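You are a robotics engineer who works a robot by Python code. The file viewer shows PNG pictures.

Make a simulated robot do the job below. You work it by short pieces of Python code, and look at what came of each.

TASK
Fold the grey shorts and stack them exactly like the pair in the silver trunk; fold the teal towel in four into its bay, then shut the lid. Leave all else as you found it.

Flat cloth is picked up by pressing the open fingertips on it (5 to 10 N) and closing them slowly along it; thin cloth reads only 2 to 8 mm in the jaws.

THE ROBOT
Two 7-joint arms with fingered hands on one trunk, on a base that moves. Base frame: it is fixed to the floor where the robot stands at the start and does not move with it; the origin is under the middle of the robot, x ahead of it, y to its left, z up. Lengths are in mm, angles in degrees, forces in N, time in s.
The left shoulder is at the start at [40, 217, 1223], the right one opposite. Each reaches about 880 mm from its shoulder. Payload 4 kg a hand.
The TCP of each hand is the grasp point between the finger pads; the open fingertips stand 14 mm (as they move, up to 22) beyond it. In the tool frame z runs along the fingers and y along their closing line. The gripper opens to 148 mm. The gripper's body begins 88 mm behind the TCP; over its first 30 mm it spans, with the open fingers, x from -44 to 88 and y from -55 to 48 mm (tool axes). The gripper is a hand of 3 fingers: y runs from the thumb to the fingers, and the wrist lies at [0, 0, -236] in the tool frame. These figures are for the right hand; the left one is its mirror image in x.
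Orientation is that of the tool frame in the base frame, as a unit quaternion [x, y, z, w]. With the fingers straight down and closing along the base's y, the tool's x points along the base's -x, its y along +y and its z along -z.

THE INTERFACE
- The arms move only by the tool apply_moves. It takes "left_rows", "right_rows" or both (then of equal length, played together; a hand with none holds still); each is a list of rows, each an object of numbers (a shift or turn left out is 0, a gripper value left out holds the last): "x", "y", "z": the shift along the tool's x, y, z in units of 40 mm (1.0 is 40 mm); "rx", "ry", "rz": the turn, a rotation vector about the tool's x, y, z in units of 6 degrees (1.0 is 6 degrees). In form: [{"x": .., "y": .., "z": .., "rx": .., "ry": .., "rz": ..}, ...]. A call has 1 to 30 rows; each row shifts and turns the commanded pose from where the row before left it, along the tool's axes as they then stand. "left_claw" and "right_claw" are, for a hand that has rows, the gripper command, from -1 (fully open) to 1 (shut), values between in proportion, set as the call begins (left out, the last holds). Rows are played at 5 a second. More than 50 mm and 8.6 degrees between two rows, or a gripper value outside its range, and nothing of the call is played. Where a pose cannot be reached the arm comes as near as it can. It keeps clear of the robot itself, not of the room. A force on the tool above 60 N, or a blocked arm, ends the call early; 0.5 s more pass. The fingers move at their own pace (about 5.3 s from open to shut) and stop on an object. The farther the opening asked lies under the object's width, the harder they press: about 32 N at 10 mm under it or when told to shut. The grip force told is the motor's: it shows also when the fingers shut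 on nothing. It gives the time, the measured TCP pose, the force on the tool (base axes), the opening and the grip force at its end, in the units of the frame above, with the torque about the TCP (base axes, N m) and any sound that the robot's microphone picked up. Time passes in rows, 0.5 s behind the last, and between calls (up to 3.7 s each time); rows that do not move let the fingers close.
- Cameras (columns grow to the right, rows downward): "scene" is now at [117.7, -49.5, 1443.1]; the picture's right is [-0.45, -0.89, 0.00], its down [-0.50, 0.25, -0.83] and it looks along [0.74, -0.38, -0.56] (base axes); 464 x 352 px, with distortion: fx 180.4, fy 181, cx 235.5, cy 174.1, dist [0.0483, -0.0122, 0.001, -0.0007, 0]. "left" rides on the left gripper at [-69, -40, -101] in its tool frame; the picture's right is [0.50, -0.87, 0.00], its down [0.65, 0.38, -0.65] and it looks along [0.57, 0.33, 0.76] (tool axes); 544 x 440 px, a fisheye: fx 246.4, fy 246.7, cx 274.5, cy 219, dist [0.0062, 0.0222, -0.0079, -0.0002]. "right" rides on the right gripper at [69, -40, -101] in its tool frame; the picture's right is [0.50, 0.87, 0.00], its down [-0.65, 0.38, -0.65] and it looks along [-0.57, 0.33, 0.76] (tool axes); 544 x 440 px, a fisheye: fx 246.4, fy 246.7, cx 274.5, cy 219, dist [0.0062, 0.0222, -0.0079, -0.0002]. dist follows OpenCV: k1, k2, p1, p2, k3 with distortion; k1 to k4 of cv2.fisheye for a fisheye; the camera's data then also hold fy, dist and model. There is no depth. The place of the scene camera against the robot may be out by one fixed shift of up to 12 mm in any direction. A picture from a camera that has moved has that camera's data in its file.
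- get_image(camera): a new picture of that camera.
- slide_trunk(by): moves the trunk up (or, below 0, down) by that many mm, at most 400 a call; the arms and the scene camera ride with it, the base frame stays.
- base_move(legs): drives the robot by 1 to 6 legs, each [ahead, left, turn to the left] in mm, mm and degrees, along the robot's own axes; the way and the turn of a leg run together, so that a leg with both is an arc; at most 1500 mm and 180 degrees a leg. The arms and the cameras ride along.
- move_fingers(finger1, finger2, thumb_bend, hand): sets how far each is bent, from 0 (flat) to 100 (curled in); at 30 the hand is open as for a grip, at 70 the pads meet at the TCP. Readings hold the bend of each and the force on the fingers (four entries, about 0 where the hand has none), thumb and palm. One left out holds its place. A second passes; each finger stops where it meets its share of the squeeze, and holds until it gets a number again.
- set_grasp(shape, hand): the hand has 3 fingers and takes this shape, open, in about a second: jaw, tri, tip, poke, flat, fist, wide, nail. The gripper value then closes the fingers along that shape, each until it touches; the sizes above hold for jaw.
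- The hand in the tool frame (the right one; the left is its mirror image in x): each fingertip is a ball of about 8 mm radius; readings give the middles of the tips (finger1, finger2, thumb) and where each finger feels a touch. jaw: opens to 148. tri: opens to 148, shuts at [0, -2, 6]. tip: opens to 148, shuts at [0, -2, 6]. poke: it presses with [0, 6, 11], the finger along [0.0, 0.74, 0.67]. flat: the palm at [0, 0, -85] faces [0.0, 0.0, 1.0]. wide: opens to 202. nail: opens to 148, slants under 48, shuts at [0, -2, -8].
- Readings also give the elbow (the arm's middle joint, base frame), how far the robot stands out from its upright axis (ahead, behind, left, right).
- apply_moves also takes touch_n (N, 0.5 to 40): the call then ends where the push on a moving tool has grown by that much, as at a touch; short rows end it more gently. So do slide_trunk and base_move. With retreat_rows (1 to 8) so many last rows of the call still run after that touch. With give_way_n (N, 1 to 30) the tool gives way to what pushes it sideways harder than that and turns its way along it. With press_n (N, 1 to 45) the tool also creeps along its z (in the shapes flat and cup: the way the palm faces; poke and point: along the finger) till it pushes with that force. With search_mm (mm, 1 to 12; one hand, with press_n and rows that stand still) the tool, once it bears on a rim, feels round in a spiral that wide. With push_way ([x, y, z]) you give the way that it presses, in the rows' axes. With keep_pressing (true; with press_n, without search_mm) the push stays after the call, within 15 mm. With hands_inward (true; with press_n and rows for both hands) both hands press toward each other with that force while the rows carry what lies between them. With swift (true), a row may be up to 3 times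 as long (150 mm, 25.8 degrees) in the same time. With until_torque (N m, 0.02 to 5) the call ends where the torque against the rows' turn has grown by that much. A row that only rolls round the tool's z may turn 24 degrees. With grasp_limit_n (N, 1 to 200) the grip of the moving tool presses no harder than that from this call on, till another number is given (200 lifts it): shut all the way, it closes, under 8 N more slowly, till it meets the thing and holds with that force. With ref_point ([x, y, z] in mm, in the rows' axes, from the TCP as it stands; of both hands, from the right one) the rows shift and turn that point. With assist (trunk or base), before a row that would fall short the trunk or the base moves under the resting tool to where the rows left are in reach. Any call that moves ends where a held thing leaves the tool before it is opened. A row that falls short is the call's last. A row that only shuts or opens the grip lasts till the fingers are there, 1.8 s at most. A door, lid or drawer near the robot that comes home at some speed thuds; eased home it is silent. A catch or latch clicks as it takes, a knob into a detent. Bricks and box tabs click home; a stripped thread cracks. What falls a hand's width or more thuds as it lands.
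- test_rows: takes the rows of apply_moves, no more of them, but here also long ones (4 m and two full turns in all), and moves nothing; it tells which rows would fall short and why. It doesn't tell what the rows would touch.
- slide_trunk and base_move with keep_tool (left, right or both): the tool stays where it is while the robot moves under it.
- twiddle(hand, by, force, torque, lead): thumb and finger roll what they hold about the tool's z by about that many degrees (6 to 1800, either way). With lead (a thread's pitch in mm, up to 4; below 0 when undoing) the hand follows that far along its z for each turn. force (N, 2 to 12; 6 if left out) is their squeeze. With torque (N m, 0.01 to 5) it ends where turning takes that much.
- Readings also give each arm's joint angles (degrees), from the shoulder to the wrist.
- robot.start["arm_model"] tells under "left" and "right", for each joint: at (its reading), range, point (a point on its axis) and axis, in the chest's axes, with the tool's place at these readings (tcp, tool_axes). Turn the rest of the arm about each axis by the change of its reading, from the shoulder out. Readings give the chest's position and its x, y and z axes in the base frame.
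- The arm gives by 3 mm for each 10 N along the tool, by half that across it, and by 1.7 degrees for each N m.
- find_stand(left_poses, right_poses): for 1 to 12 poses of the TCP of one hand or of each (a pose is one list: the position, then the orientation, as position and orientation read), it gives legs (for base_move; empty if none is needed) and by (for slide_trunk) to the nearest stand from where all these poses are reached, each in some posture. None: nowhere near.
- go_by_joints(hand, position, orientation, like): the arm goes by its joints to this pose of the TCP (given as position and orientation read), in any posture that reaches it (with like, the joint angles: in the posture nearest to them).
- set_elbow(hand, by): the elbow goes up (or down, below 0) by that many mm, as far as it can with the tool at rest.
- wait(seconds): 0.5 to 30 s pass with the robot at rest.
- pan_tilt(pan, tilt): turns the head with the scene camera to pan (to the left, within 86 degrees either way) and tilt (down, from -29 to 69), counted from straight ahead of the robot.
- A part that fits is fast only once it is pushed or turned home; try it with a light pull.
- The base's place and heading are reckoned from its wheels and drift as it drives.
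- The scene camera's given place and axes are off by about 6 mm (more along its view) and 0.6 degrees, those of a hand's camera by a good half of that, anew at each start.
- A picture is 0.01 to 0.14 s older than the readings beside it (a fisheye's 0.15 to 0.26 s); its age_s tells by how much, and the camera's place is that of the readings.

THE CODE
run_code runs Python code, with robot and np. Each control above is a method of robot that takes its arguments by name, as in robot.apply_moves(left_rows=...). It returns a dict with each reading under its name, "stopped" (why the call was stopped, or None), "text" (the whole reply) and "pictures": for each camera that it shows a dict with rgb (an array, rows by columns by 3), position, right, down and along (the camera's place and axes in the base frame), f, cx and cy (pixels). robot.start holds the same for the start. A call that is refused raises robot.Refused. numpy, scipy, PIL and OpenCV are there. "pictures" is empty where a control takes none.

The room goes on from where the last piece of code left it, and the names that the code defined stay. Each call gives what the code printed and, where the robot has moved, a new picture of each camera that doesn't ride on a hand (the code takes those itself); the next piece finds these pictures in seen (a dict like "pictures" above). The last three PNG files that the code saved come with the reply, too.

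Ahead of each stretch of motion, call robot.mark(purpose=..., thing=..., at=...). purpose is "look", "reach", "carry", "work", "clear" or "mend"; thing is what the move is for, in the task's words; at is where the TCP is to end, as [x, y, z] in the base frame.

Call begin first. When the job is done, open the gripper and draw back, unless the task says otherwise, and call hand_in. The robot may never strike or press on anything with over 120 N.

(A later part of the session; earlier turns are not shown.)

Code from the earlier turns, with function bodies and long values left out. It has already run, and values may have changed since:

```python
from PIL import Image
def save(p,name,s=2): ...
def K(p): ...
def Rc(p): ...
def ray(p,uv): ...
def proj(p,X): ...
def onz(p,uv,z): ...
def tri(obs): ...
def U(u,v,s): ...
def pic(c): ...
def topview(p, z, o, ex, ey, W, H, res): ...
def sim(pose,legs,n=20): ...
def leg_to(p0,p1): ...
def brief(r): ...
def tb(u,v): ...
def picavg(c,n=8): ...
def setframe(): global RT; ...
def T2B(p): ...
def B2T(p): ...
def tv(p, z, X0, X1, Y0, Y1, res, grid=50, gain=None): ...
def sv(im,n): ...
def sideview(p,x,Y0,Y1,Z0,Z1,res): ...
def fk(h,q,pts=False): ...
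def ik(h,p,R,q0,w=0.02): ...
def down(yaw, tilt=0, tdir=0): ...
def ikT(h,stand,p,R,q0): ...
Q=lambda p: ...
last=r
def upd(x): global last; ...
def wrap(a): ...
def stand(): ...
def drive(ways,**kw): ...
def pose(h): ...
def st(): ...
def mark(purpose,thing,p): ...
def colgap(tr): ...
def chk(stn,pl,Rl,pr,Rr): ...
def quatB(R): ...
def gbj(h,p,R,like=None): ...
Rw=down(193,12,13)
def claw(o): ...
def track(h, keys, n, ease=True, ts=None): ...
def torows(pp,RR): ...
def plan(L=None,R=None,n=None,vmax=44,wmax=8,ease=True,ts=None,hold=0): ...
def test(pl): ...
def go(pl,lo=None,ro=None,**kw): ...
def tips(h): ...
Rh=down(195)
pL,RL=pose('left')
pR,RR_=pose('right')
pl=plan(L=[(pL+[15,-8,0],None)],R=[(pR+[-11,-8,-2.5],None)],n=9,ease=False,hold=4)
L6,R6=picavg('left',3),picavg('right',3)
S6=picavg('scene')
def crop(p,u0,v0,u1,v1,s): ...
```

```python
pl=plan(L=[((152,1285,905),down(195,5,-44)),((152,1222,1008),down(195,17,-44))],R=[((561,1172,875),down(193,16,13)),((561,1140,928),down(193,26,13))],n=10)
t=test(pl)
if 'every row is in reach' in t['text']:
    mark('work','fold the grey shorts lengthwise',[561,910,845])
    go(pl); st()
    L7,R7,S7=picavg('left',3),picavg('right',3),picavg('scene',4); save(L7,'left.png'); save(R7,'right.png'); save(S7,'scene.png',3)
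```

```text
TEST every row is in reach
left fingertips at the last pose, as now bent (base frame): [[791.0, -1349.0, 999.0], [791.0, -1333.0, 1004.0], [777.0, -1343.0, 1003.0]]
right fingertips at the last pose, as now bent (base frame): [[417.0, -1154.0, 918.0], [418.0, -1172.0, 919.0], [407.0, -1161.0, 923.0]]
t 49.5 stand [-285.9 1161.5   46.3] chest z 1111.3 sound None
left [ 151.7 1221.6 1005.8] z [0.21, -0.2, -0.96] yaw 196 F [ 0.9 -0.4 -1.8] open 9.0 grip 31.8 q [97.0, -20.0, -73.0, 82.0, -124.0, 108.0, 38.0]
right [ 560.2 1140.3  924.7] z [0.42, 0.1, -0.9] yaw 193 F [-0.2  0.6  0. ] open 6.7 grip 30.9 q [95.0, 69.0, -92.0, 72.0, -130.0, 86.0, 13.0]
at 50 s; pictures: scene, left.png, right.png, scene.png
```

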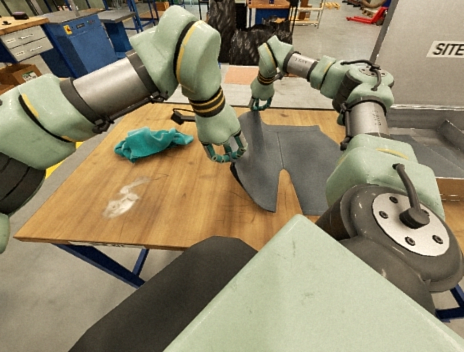

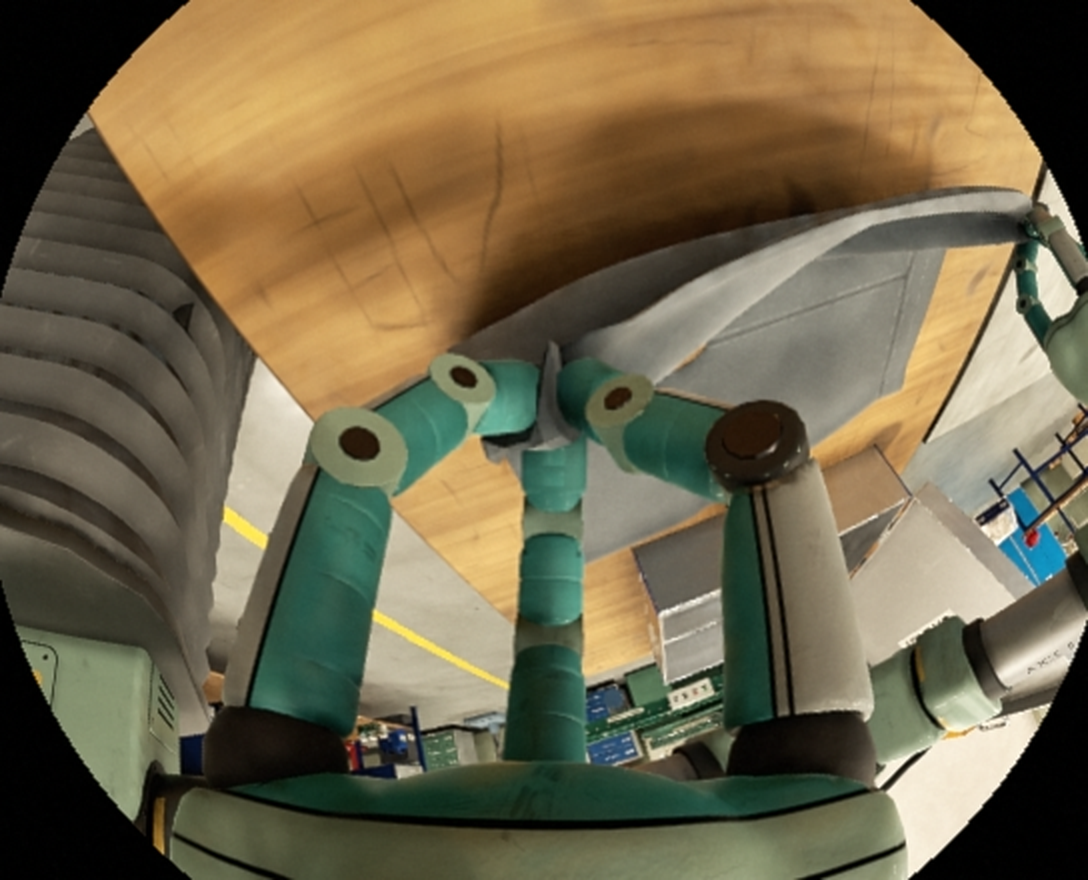

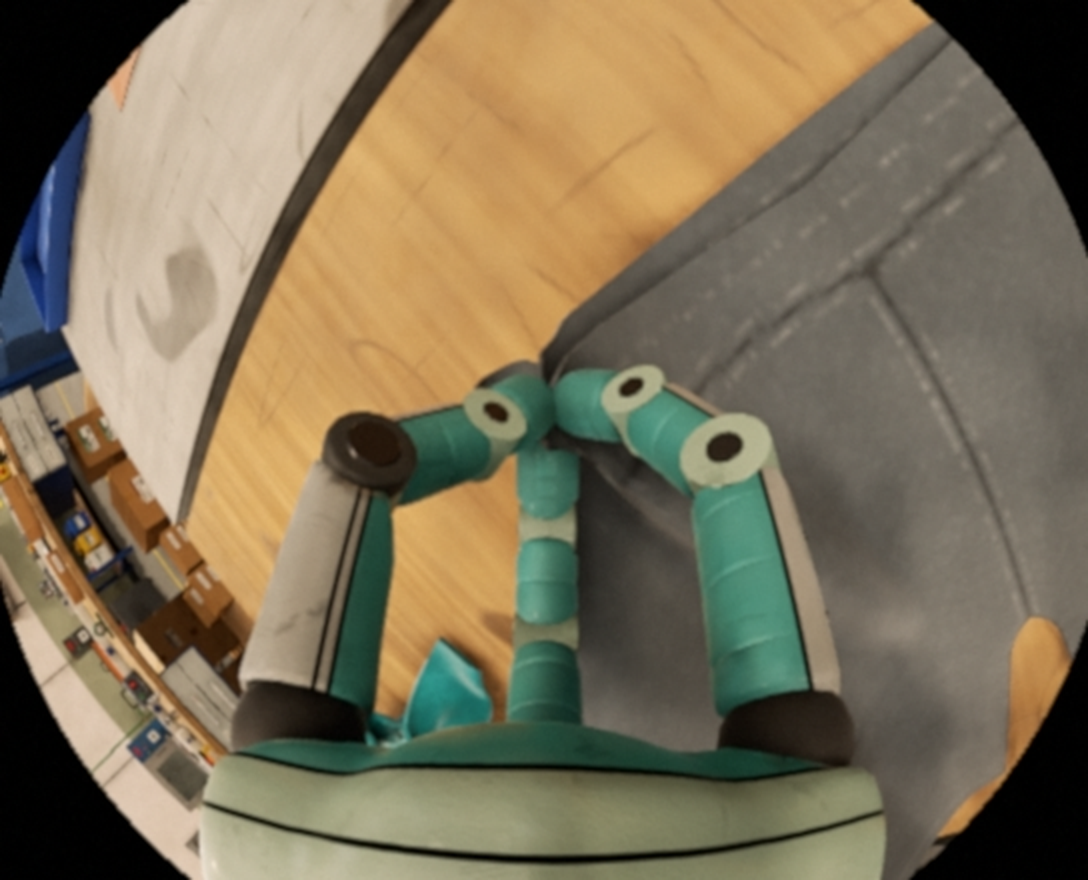

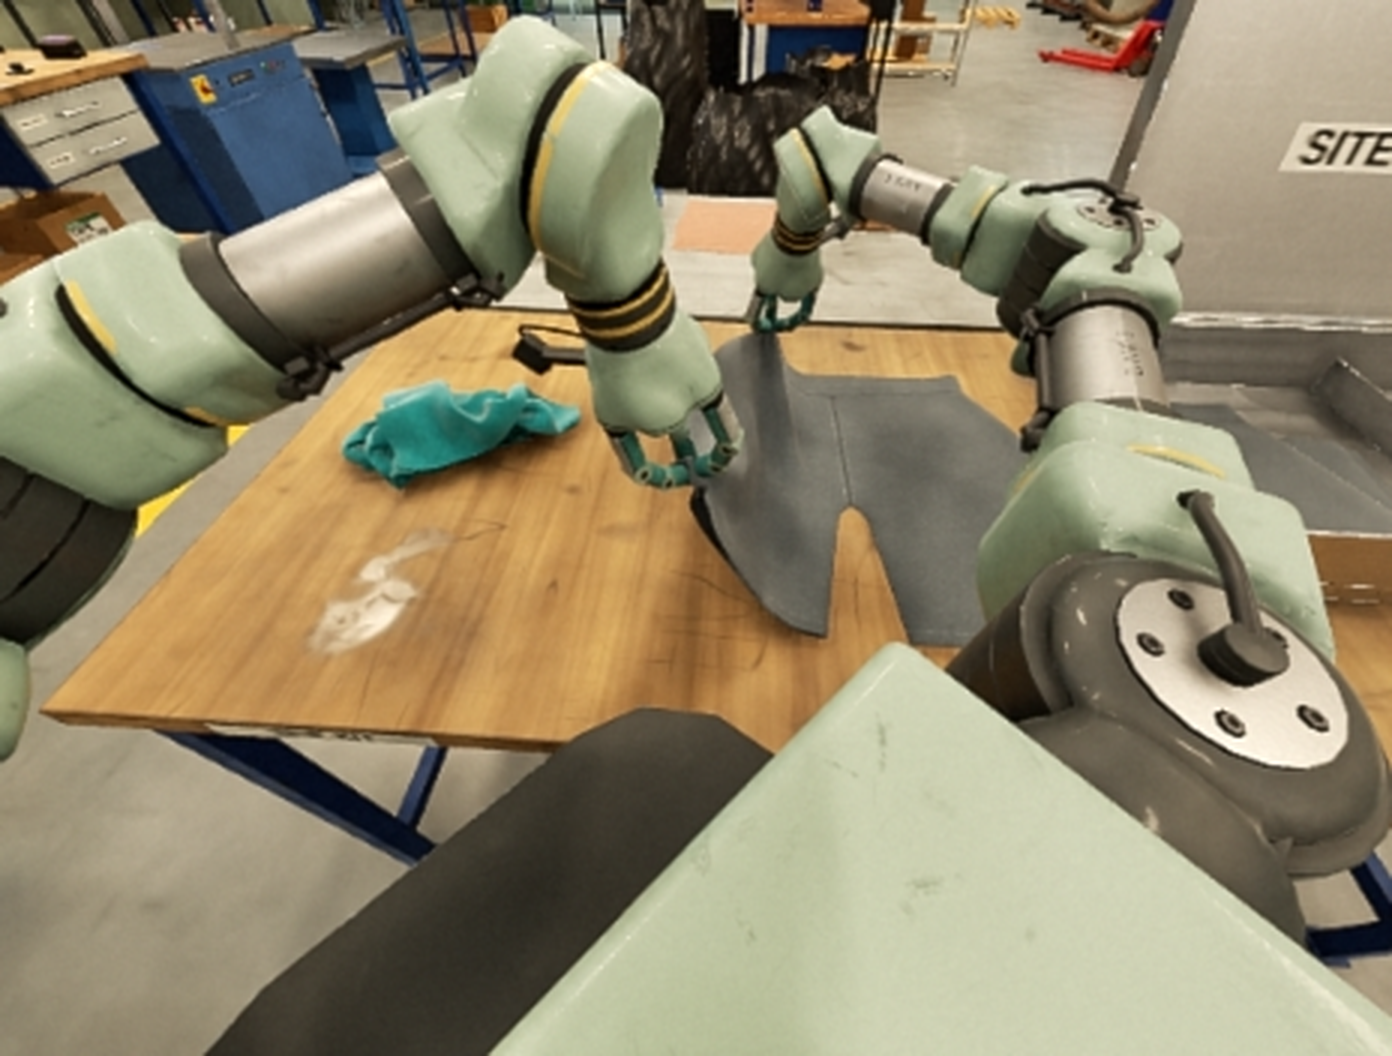

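```python
s=stand()
drive([(s[0],s[1]-150,s[2])]); st()
pL,RL=pose('left');pR,RR_=pose('right')
pl=plan(L=[((152,pL[1]-8,1058),down(190,17,-44))],R=[((561,pR[1]-4,935),down(193,48,16))],n=5)
t=test(pl)
if 'every row is in reach' in t['text']:
    go(pl); st()
    L7,R7,S7=picavg('left',3),picavg('right',3),picavg('scene',4); save(L7,'left.png'); save(R7,'right.png'); save(S7,'scene.png',3)
```

```text
legs [[-108.0, -104.0, 0.0]] max X -286.0
t 51.9 stand [-286.8 1014.3   46.1] chest z 1111.3 sound None
left [ 150.2 1074.6 1005.8] z [0.21, -0.2, -0.96] yaw 196 F [ 0.  -0.9 -1. ] open 9.0 grip 31.8 q [97.0, -20.0, -73.0, 82.0, -124.0, 108.0, 38.0]
right [558.5 992.5 924.1] z [0.42, 0.1, -0.9] yaw 193 F [-0.   0.1  0.1] open 6.7 grip 32.1 q [95.0, 69.0, -92.0, 72.0, -130.0, 86.0, 13.0]
TEST every row is in reach
left fingertips at the last pose, as now bent (base frame): [[830.0, -1199.0, 1051.0], [832.0, -1183.0, 1056.0], [817.0, -1191.0, 1055.0]]
right fingertips at the last pose, as now bent (base frame): [[453.0, -1006.0, 927.0], [454.0, -1024.0, 929.0], [446.0, -1014.0, 936.0]]
t 54.0 stand [-286.8 1014.4   46. ] chest z 1111.3 sound None
left [ 152.5 1066.1 1057.9] z [0.21, -0.21, -0.96] yaw 191 F [ 2.6 -1.1 -1.9] open 9.0 grip 32.4 q [104.0, -21.0, -70.0, 77.0, -119.0, 110.0, 30.0]
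right [559.8 988.7 935.3] z [0.71, 0.21, -0.67] yaw 191 F [-2.2  1.5  1.1] open 6.4 grip 31.6 q [86.0, 80.0, -89.0, 94.0, -147.0, 65.0, 42.0]
at 55 s; pictures: scene, left.png, right.png, scene.png
```

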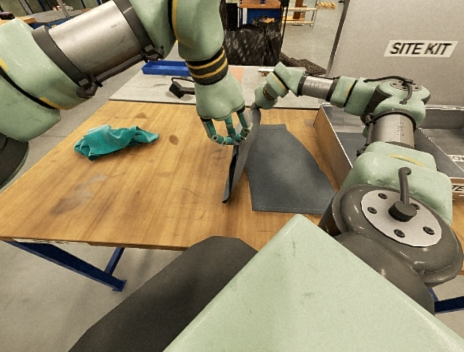

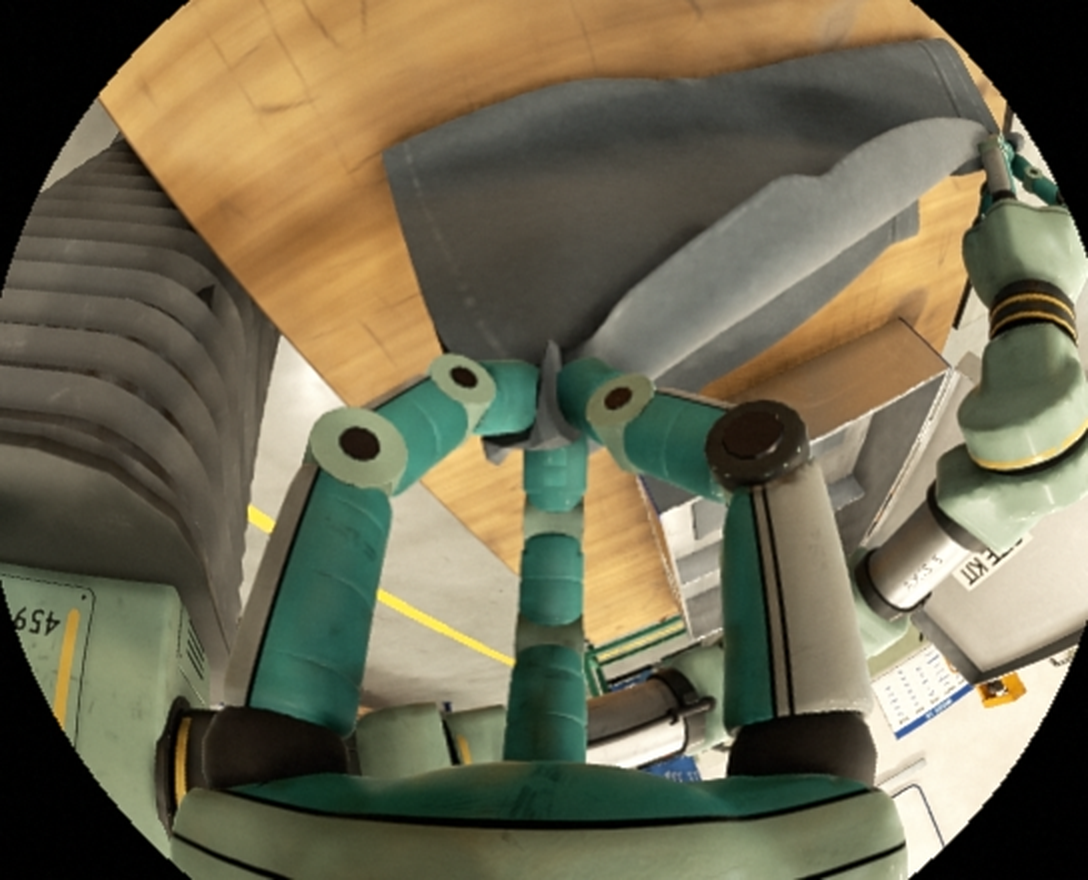

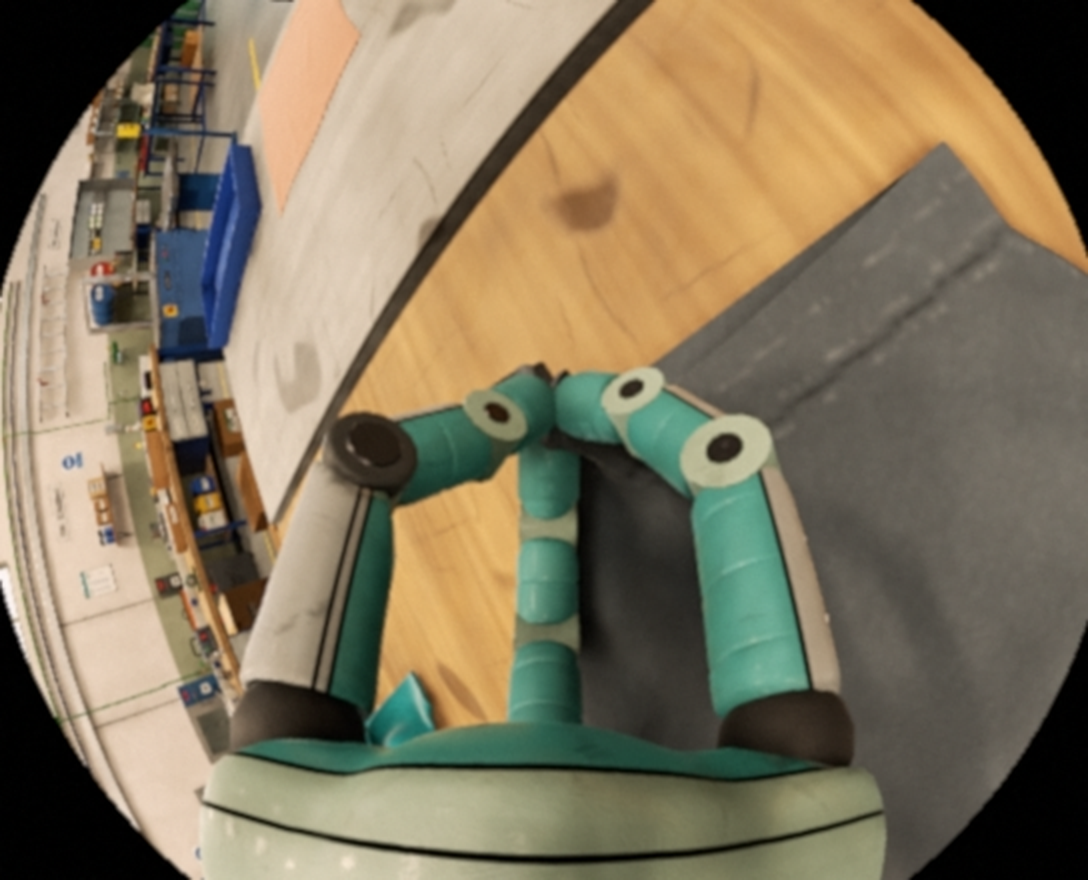

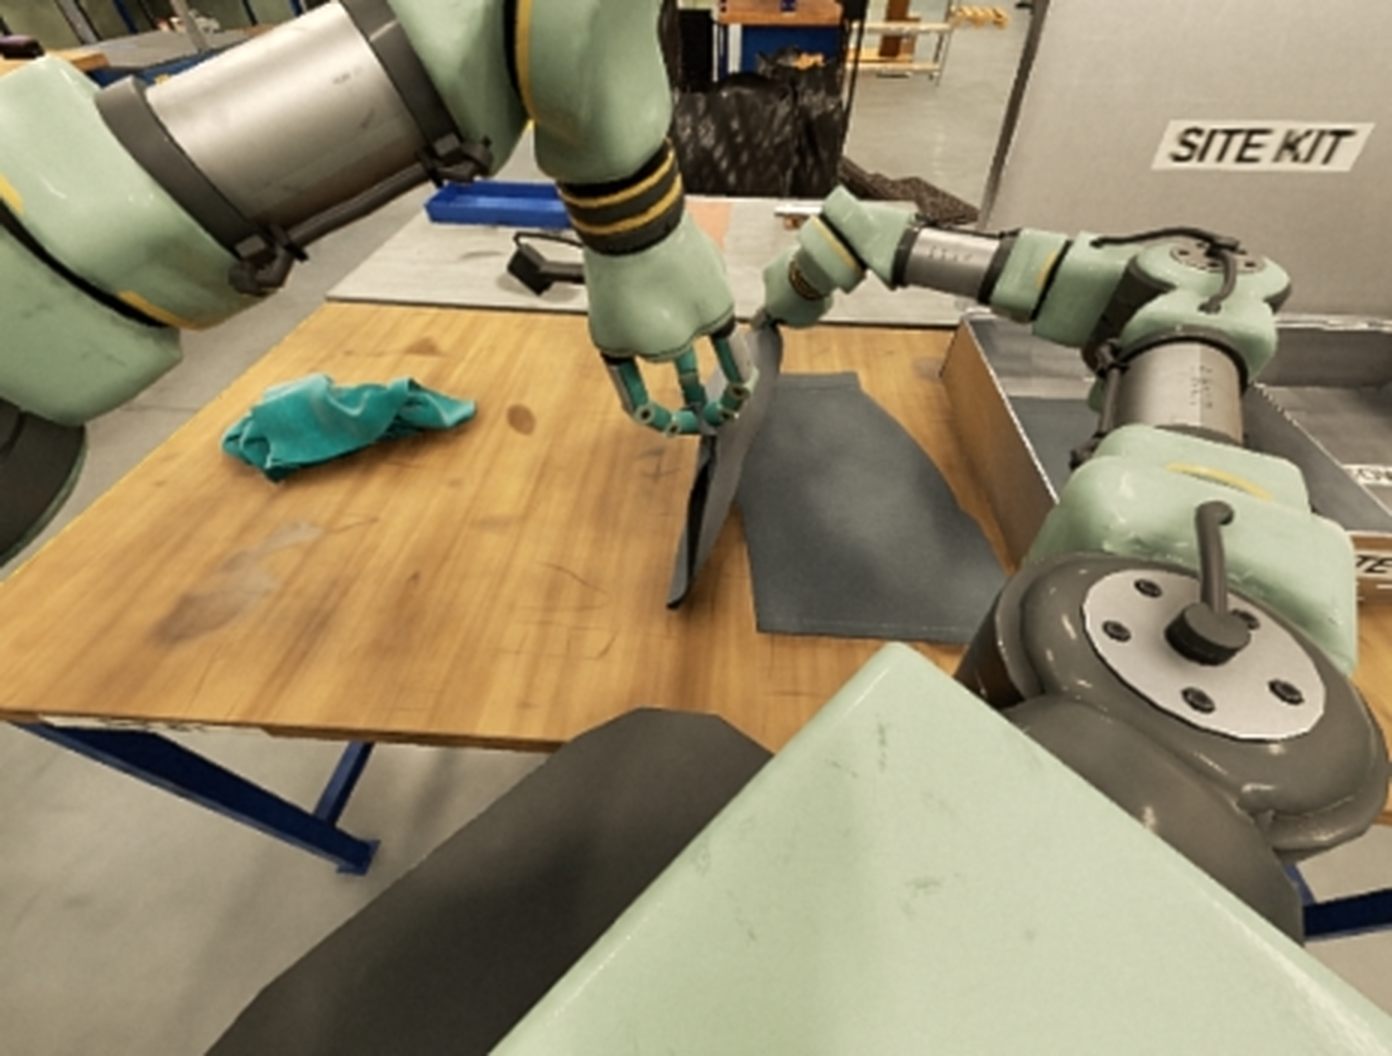

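```python
def chkdrive(ways):
    W=[tuple(stand())]+list(ways); legs=[leg_to(W[i],W[i+1]) for i in range(len(W)-1)]
    return colgap(sim(W[0],legs))
ways=[(-282,965,13),(-246,945,0)]
print(chkdrive(ways))
if chkdrive(ways)>15:
    drive(ways,keep_tool='both'); st()
    upd(robot.pan_tilt(pan=0,tilt=48))
    L8,R8,S8=picavg('left',3),picavg('right',3),picavg('scene',4); save(S8,'scene.png',3)
    sv(np.hstack([tv(S8,825,50,680,680,1150,1),tv(R8,825,50,680,680,1150,1),tv(L8,825,50,680,680,1150,1)]),'a.png')
```

```text
14.64273433714088
at 55 s; pictures: none, as the robot has not moved
```

```python
ways=[(-288,965,13),(-248,945,0)]
print(chkdrive(ways))
if chkdrive(ways)>15:
    drive(ways,keep_tool='both'); st()
    upd(robot.pan_tilt(pan=0,tilt=48))
    L8,R8,S8=picavg('left',3),picavg('right',3),picavg('scene',4); save(S8,'scene.png',3)
    sv(np.hstack([tv(S8,825,50,680,680,1150,1),tv(R8,825,50,680,680,1150,1),tv(L8,825,50,680,680,1150,1)]),'a.png')
```

```text
17.002595713287178
legs [[-26.0, -43.0, -33.0], [38.0, -24.0, -13.0]] max X -248.0
t 62.2 stand [-246.6  952.    -0.2] chest z 1111.2 sound None
left [ 150.2 1071.2 1058.1] z [0.21, -0.21, -0.95] yaw 191 F [ 3.  -0.5 -1.7] open 9.0 grip 31.9 q [99.0, 39.0, -63.0, 127.0, -120.0, 124.0, 58.0]
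right [559.9 994.4 935.6] z [0.71, 0.2, -0.67] yaw 191 F [-2.7 -0.4  2.4] open 6.4 grip 32.4 q [88.0, -4.0, -86.0, 36.0, -134.0, 56.0, 22.0]
at 64 s; pictures: scene, scene.png, a.png
```

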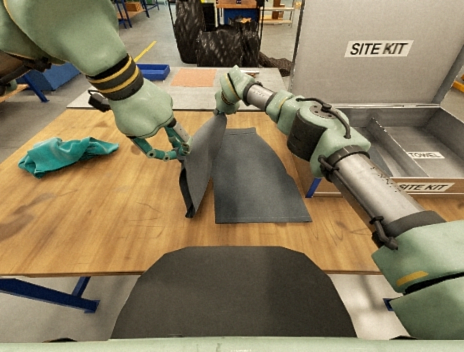

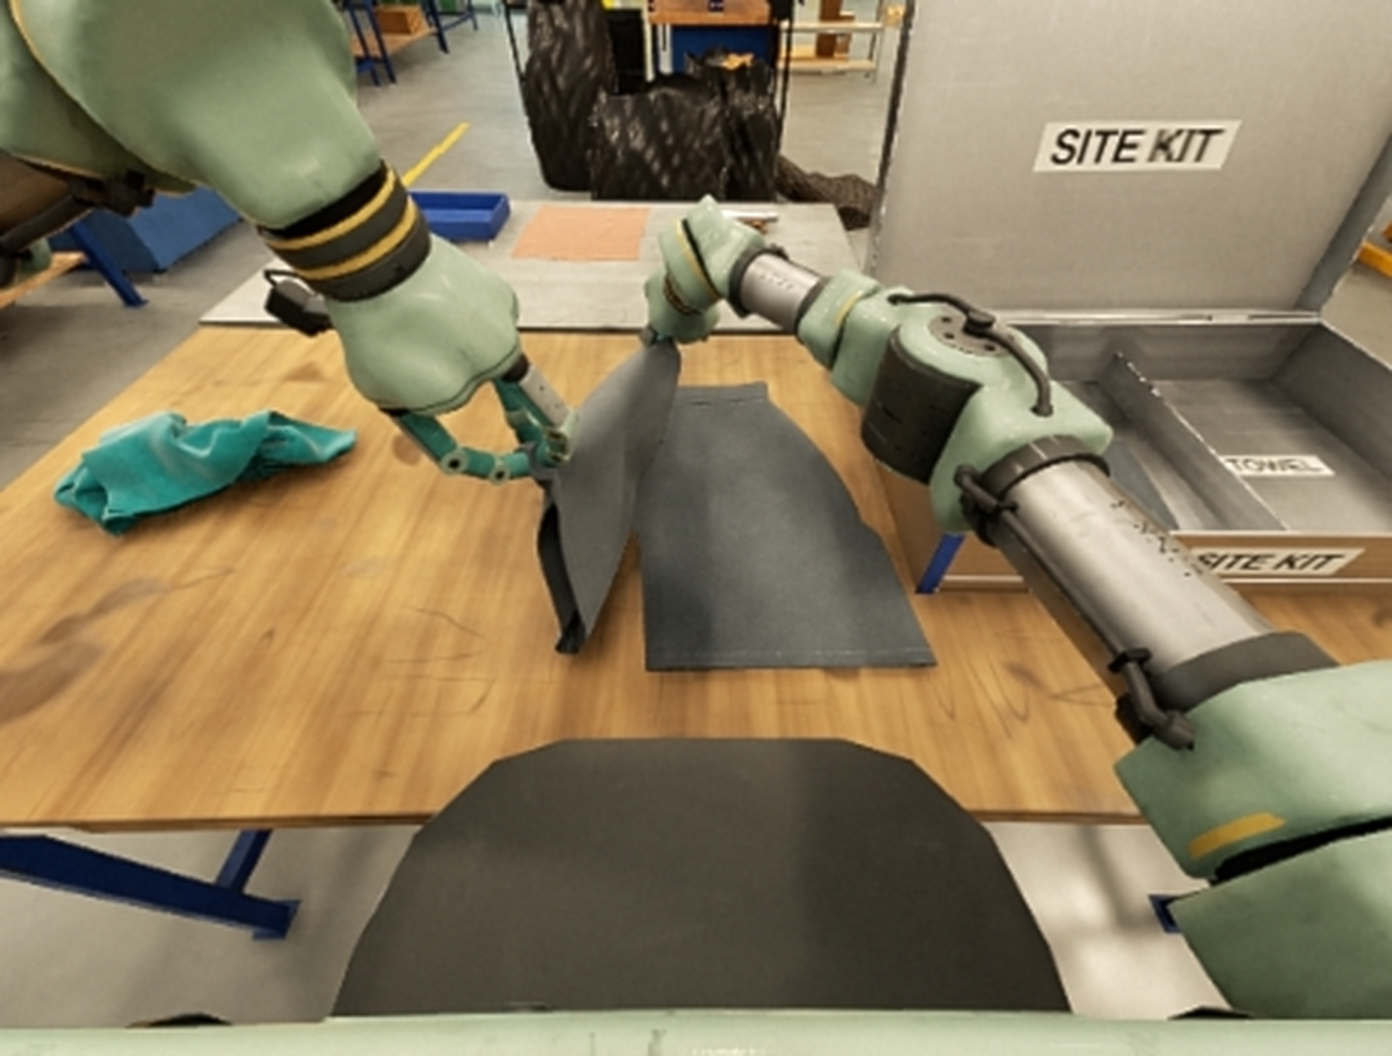

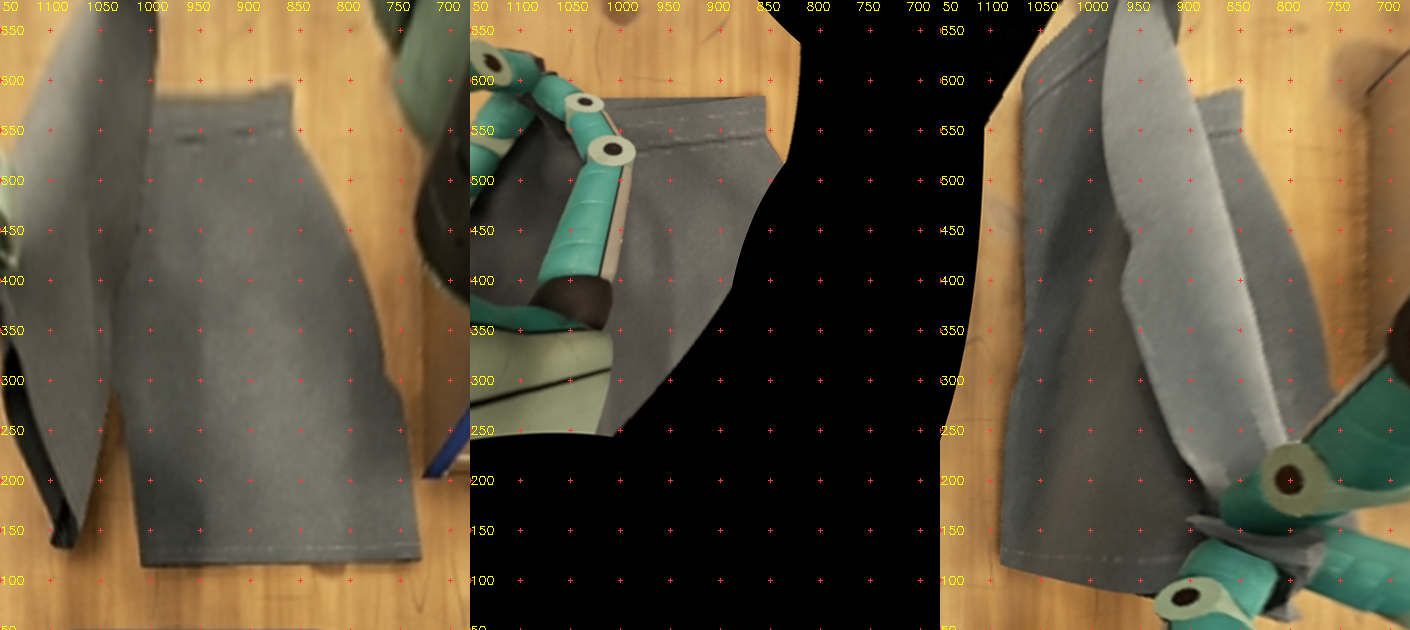

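```python
Lk=[((152,1010,1072),down(191,12,-44)),((152,925,1027),down(192,7,-44)),((152,845,947),down(194,2,-44)),((152,797,875),down(195)),((152,787,850),down(195))]
Rk=[((559,987,937),down(193,48,16)),((559,963,919),down(193,46,16)),((560,937,888),down(193,44,16)),((560,921,861),down(193,42,16)),((560,917,850),down(193,42,16))]
pl=plan(L=Lk,R=Rk,n=18,ts=[.17,.42,.69,.92,1])
t=test(pl)
if 'every row is in reach' in t['text']:
    go(pl); st()
    L9,R9,S9=picavg('left',3),picavg('right',3),picavg('scene',4); save(L9,'left.png'); save(R9,'right.png'); save(S9,'scene.png',3)
```

```text
TEST left hand would fall short: row 12, 13, 14 (row 12: the arm would meet the other arm; short by 9.0 mm and 0.0 degrees; the last pose is in reach with the trunk moved by 100.0 mm; with assist the robot looks for a place from which the rows are in reach)
left fingertips at the last pose, as now bent (base frame): [[902.0, -928.0, 846.0], [901.0, -911.0, 847.0], [888.0, -921.0, 846.0]]
right fingertips at the last pose, as now bent (base frame): [[475.0, -935.0, 841.0], [475.0, -952.0, 843.0], [467.0, -942.0, 850.0]]
at 64 s; pictures: scene
```

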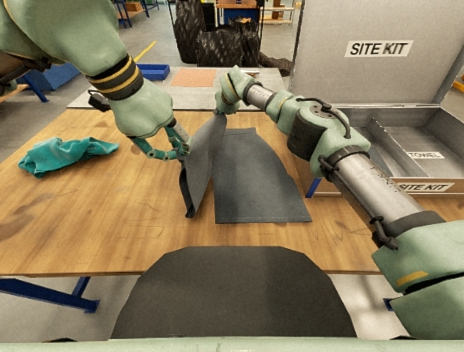

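```python
Lk=[((152,1010,1072),down(191,14,-44)),((152,940,1035),down(192,13,-55)),((153,885,978),down(193,12,-70)),((153,872,962),down(193,12,-80))]
Rk=[((559,985,935),down(193,48,16)),((559,955,910),down(193,46,16)),((560,924,865),down(193,44,16)),((560,917,850),down(193,43,16))]
pl=plan(L=Lk,R=Rk,n=14,ts=[.24,.56,.88,1])
t=test(pl)
if 'every row is in reach' in t['text']:
    go(pl); st()
    L9,R9,S9=picavg('left',3),picavg('right',3),picavg('scene',4); save(L9,'left.png'); save(R9,'right.png'); save(S9,'scene.png',3)
```

```text
TEST every row is in reach
left fingertips at the last pose, as now bent (base frame): [[879.0, -1009.0, 956.0], [880.0, -992.0, 961.0], [865.0, -1001.0, 958.0]]
right fingertips at the last pose, as now bent (base frame): [[474.0, -935.0, 841.0], [475.0, -952.0, 844.0], [466.0, -942.0, 850.0]]
t 68.0 stand [-246.7  952.    -0.2] chest z 1114.4 sound None
left [153.1 869.9 962.8] z [0.04, -0.21, -0.98] yaw 193 F [ 1.7  0.5 -1.6] open 9.0 grip 31.6 q [88.0, 8.0, -72.0, 109.0, -131.0, 118.0, 74.0]
right [560.9 914.9 849.5] z [0.65, 0.19, -0.73] yaw 192 F [-1.3 -0.1  3.7] open 6.4 grip 32.3 q [80.0, 3.0, -86.0, 36.0, -129.0, 51.0, 14.0]
at 68 s; pictures: scene, left.png, right.png, scene.png
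```

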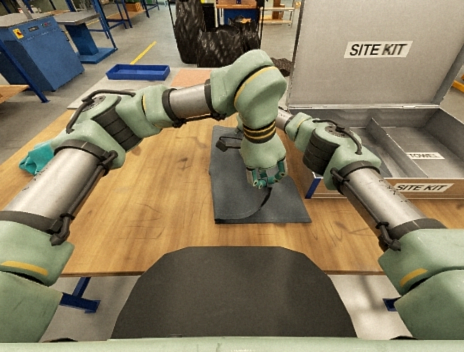

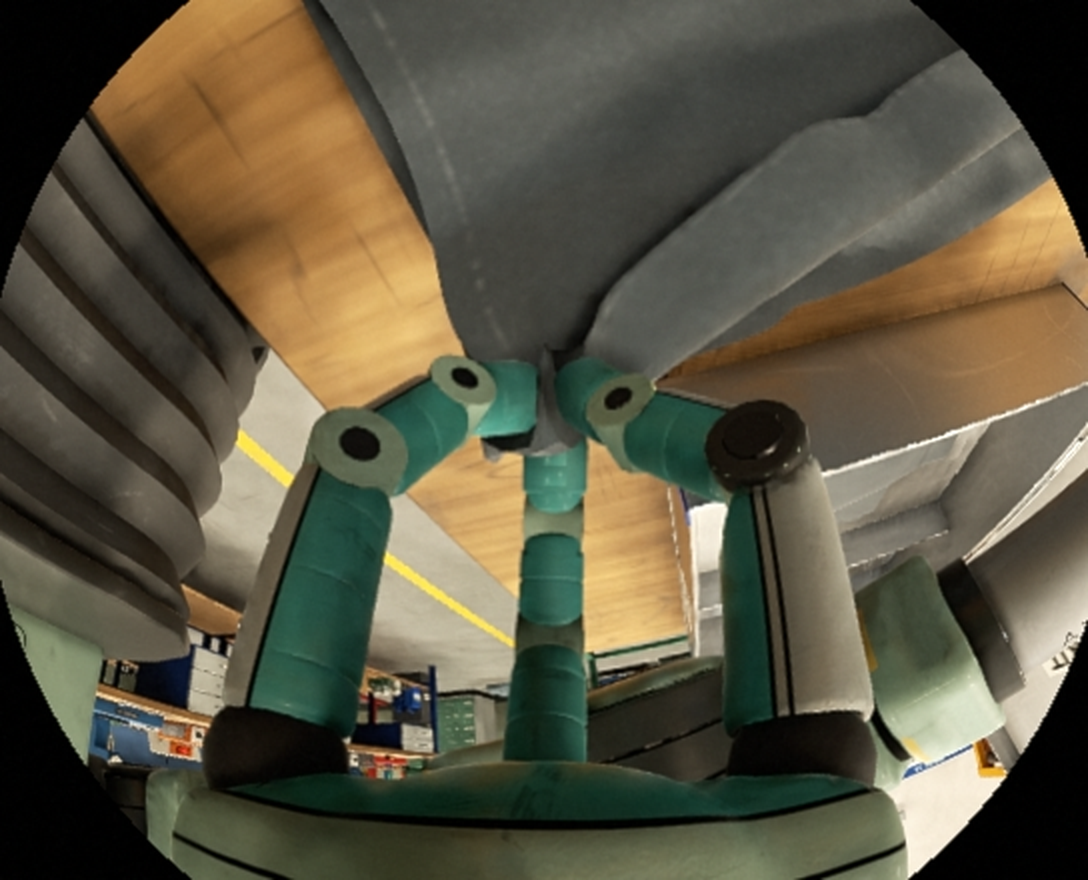

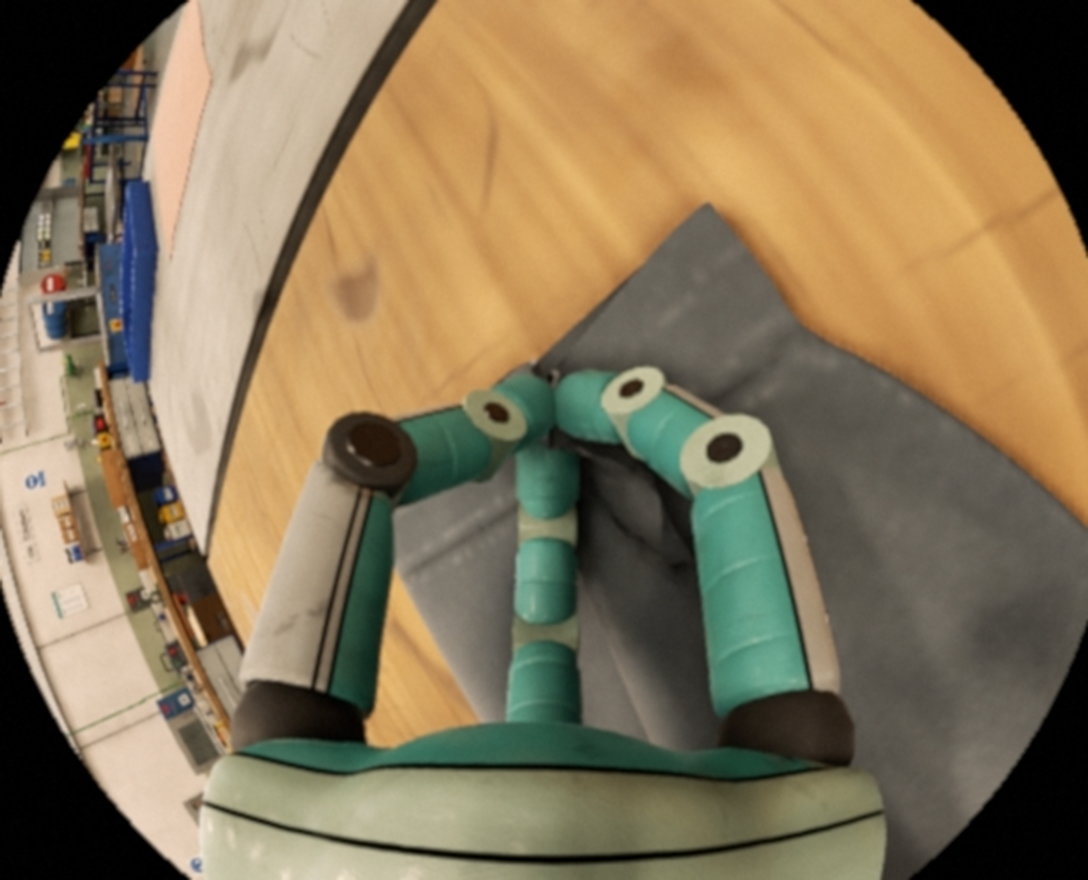

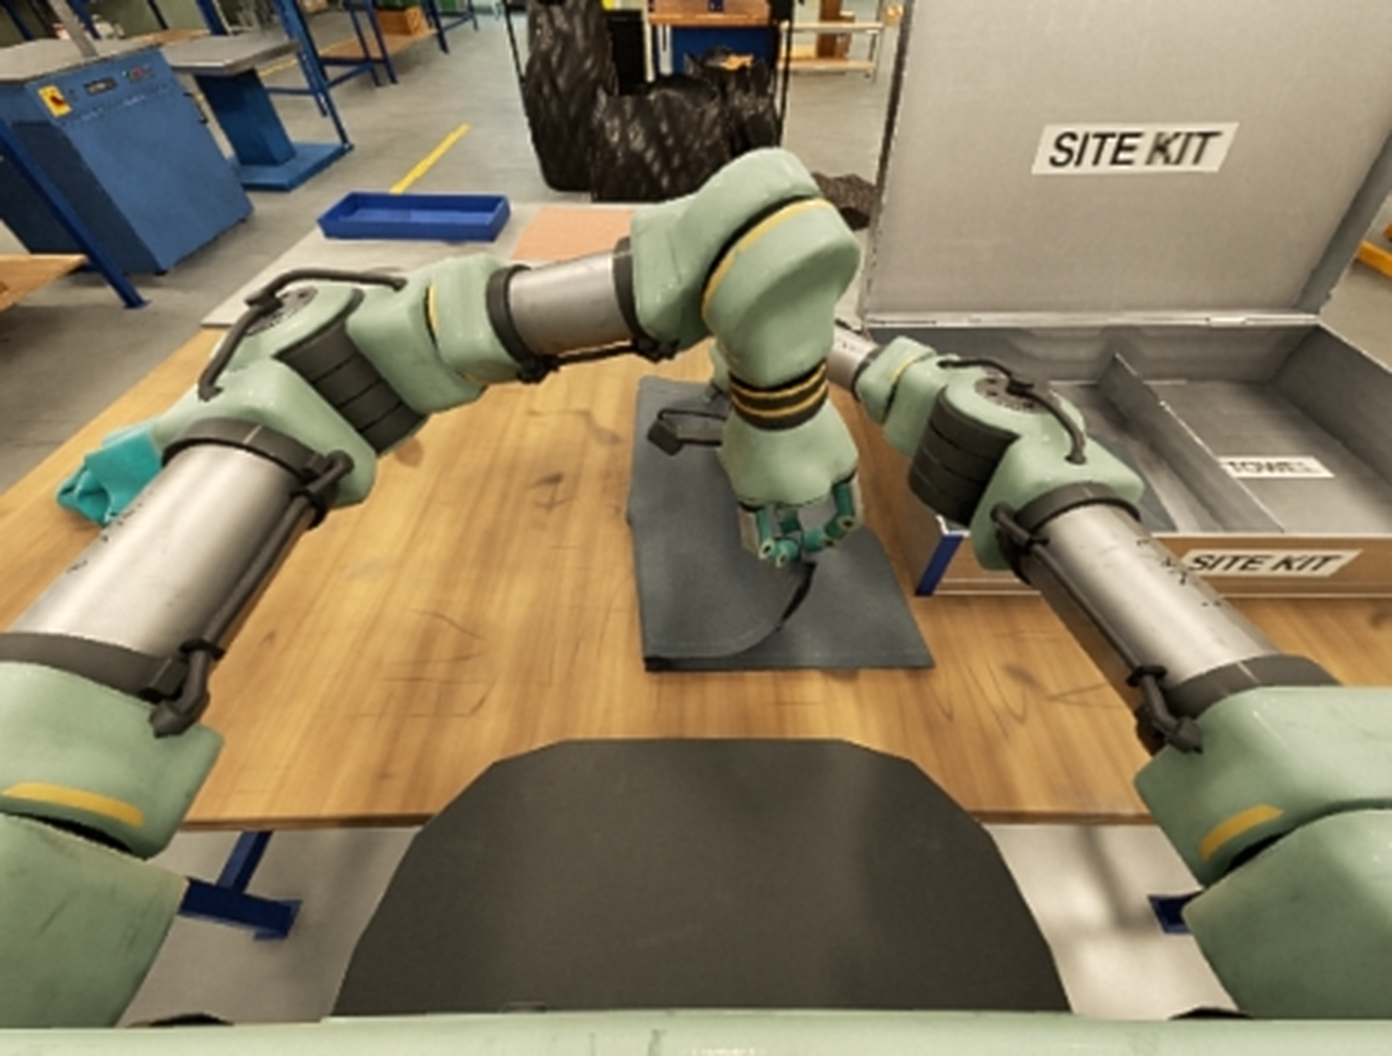

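```python
sv(np.hstack([tv(S9,830,50,680,680,1150,.7),tv(R9,830,50,680,680,1150,.7)]),'a.png')
sv(crop(R9,180,80,460,370,4),'b.png')
```

```text
at 68 s; pictures: a.png, b.png
```

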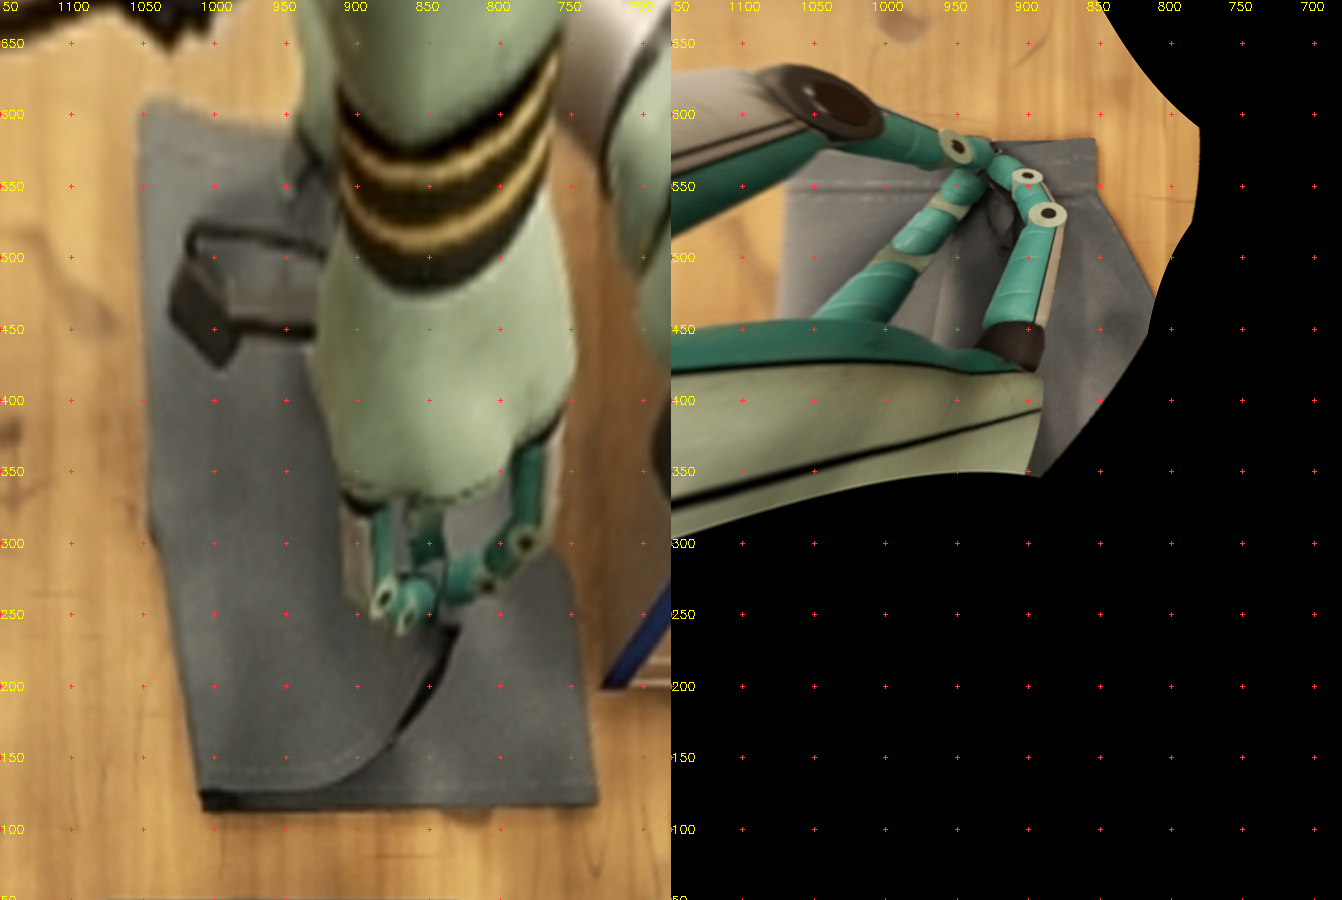

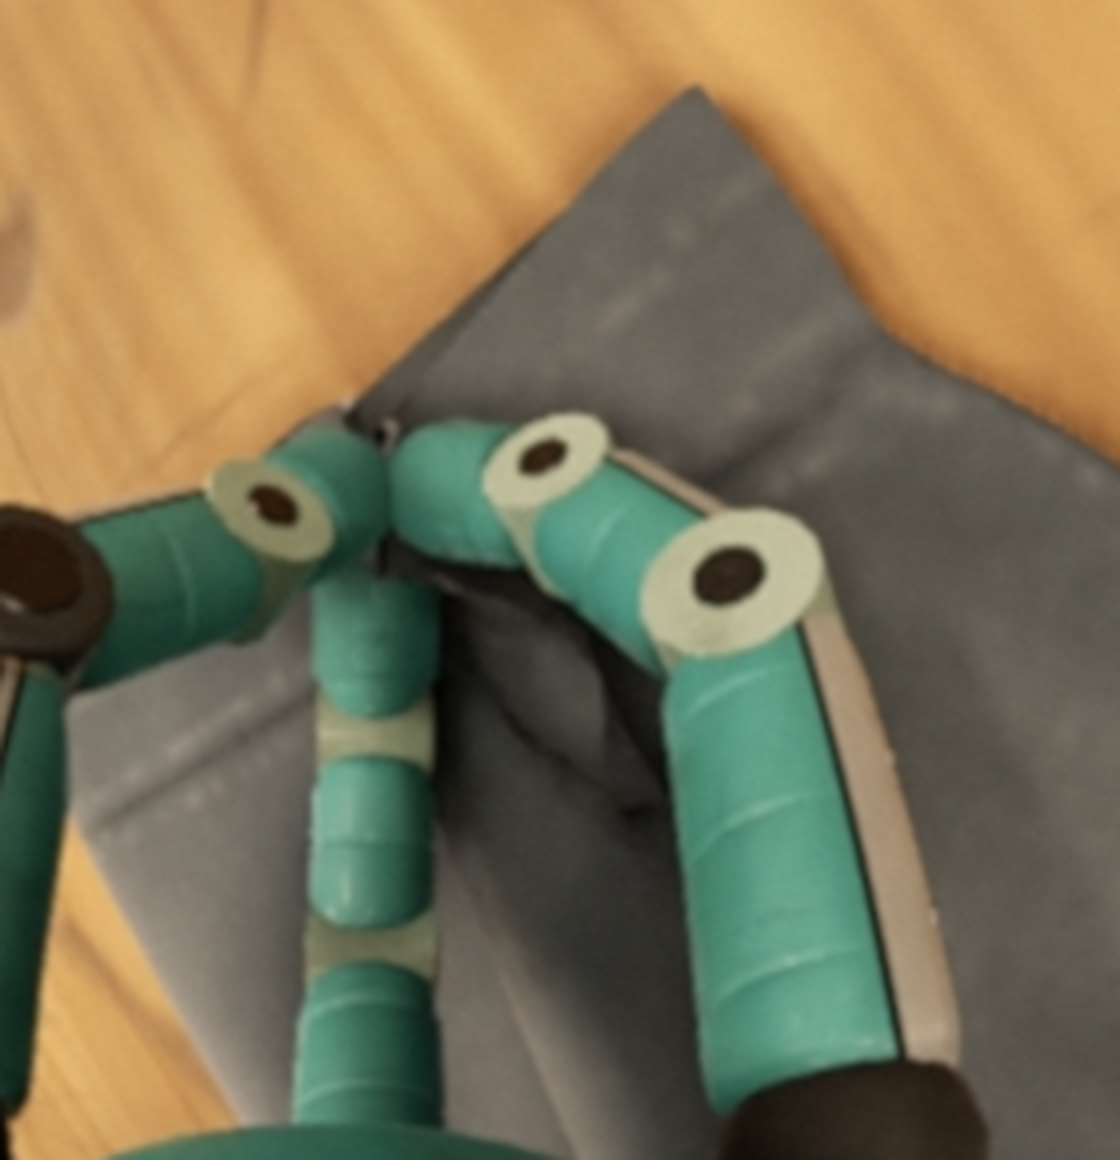

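```python
mark('clear','the waist corner of the grey shorts',[550,850,885])
pl=plan(R=[((561,907,851),None),((561,895,857),None),((560,868,864),None),((552,850,888),None)],n=12,ease=False,ts=[.25,.5,.78,1])
go(pl,ro=50); st()
R10,S10,L10=picavg('right',3),picavg('scene',4),picavg('left',3); save(R10,'right.png'); save(L10,'left.png')
sv(np.hstack([tv(S10,830,50,680,680,1150,.7),tv(R10,830,50,680,680,1150,.7)]),'a.png')
```

```text
t 71.0 stand [-246.7  952.    -0.2] chest z 1114.4 sound None
left [153.2 868.9 962.5] z [0.04, -0.21, -0.98] yaw 193 F [ 0.6  0.5 -1.1] open 9.0 grip 31.8 q [88.0, 7.0, -72.0, 109.0, -131.0, 118.0, 74.0]
right [551.2 848.7 887.3] z [0.65, 0.19, -0.73] yaw 192 F [ 0.6 -0.5  1.5] open 50.5 grip 0.0 q [84.0, 16.0, -86.0, 52.0, -130.0, 56.0, 16.0]
at 71 s; pictures: scene, right.png, left.png, a.png
```

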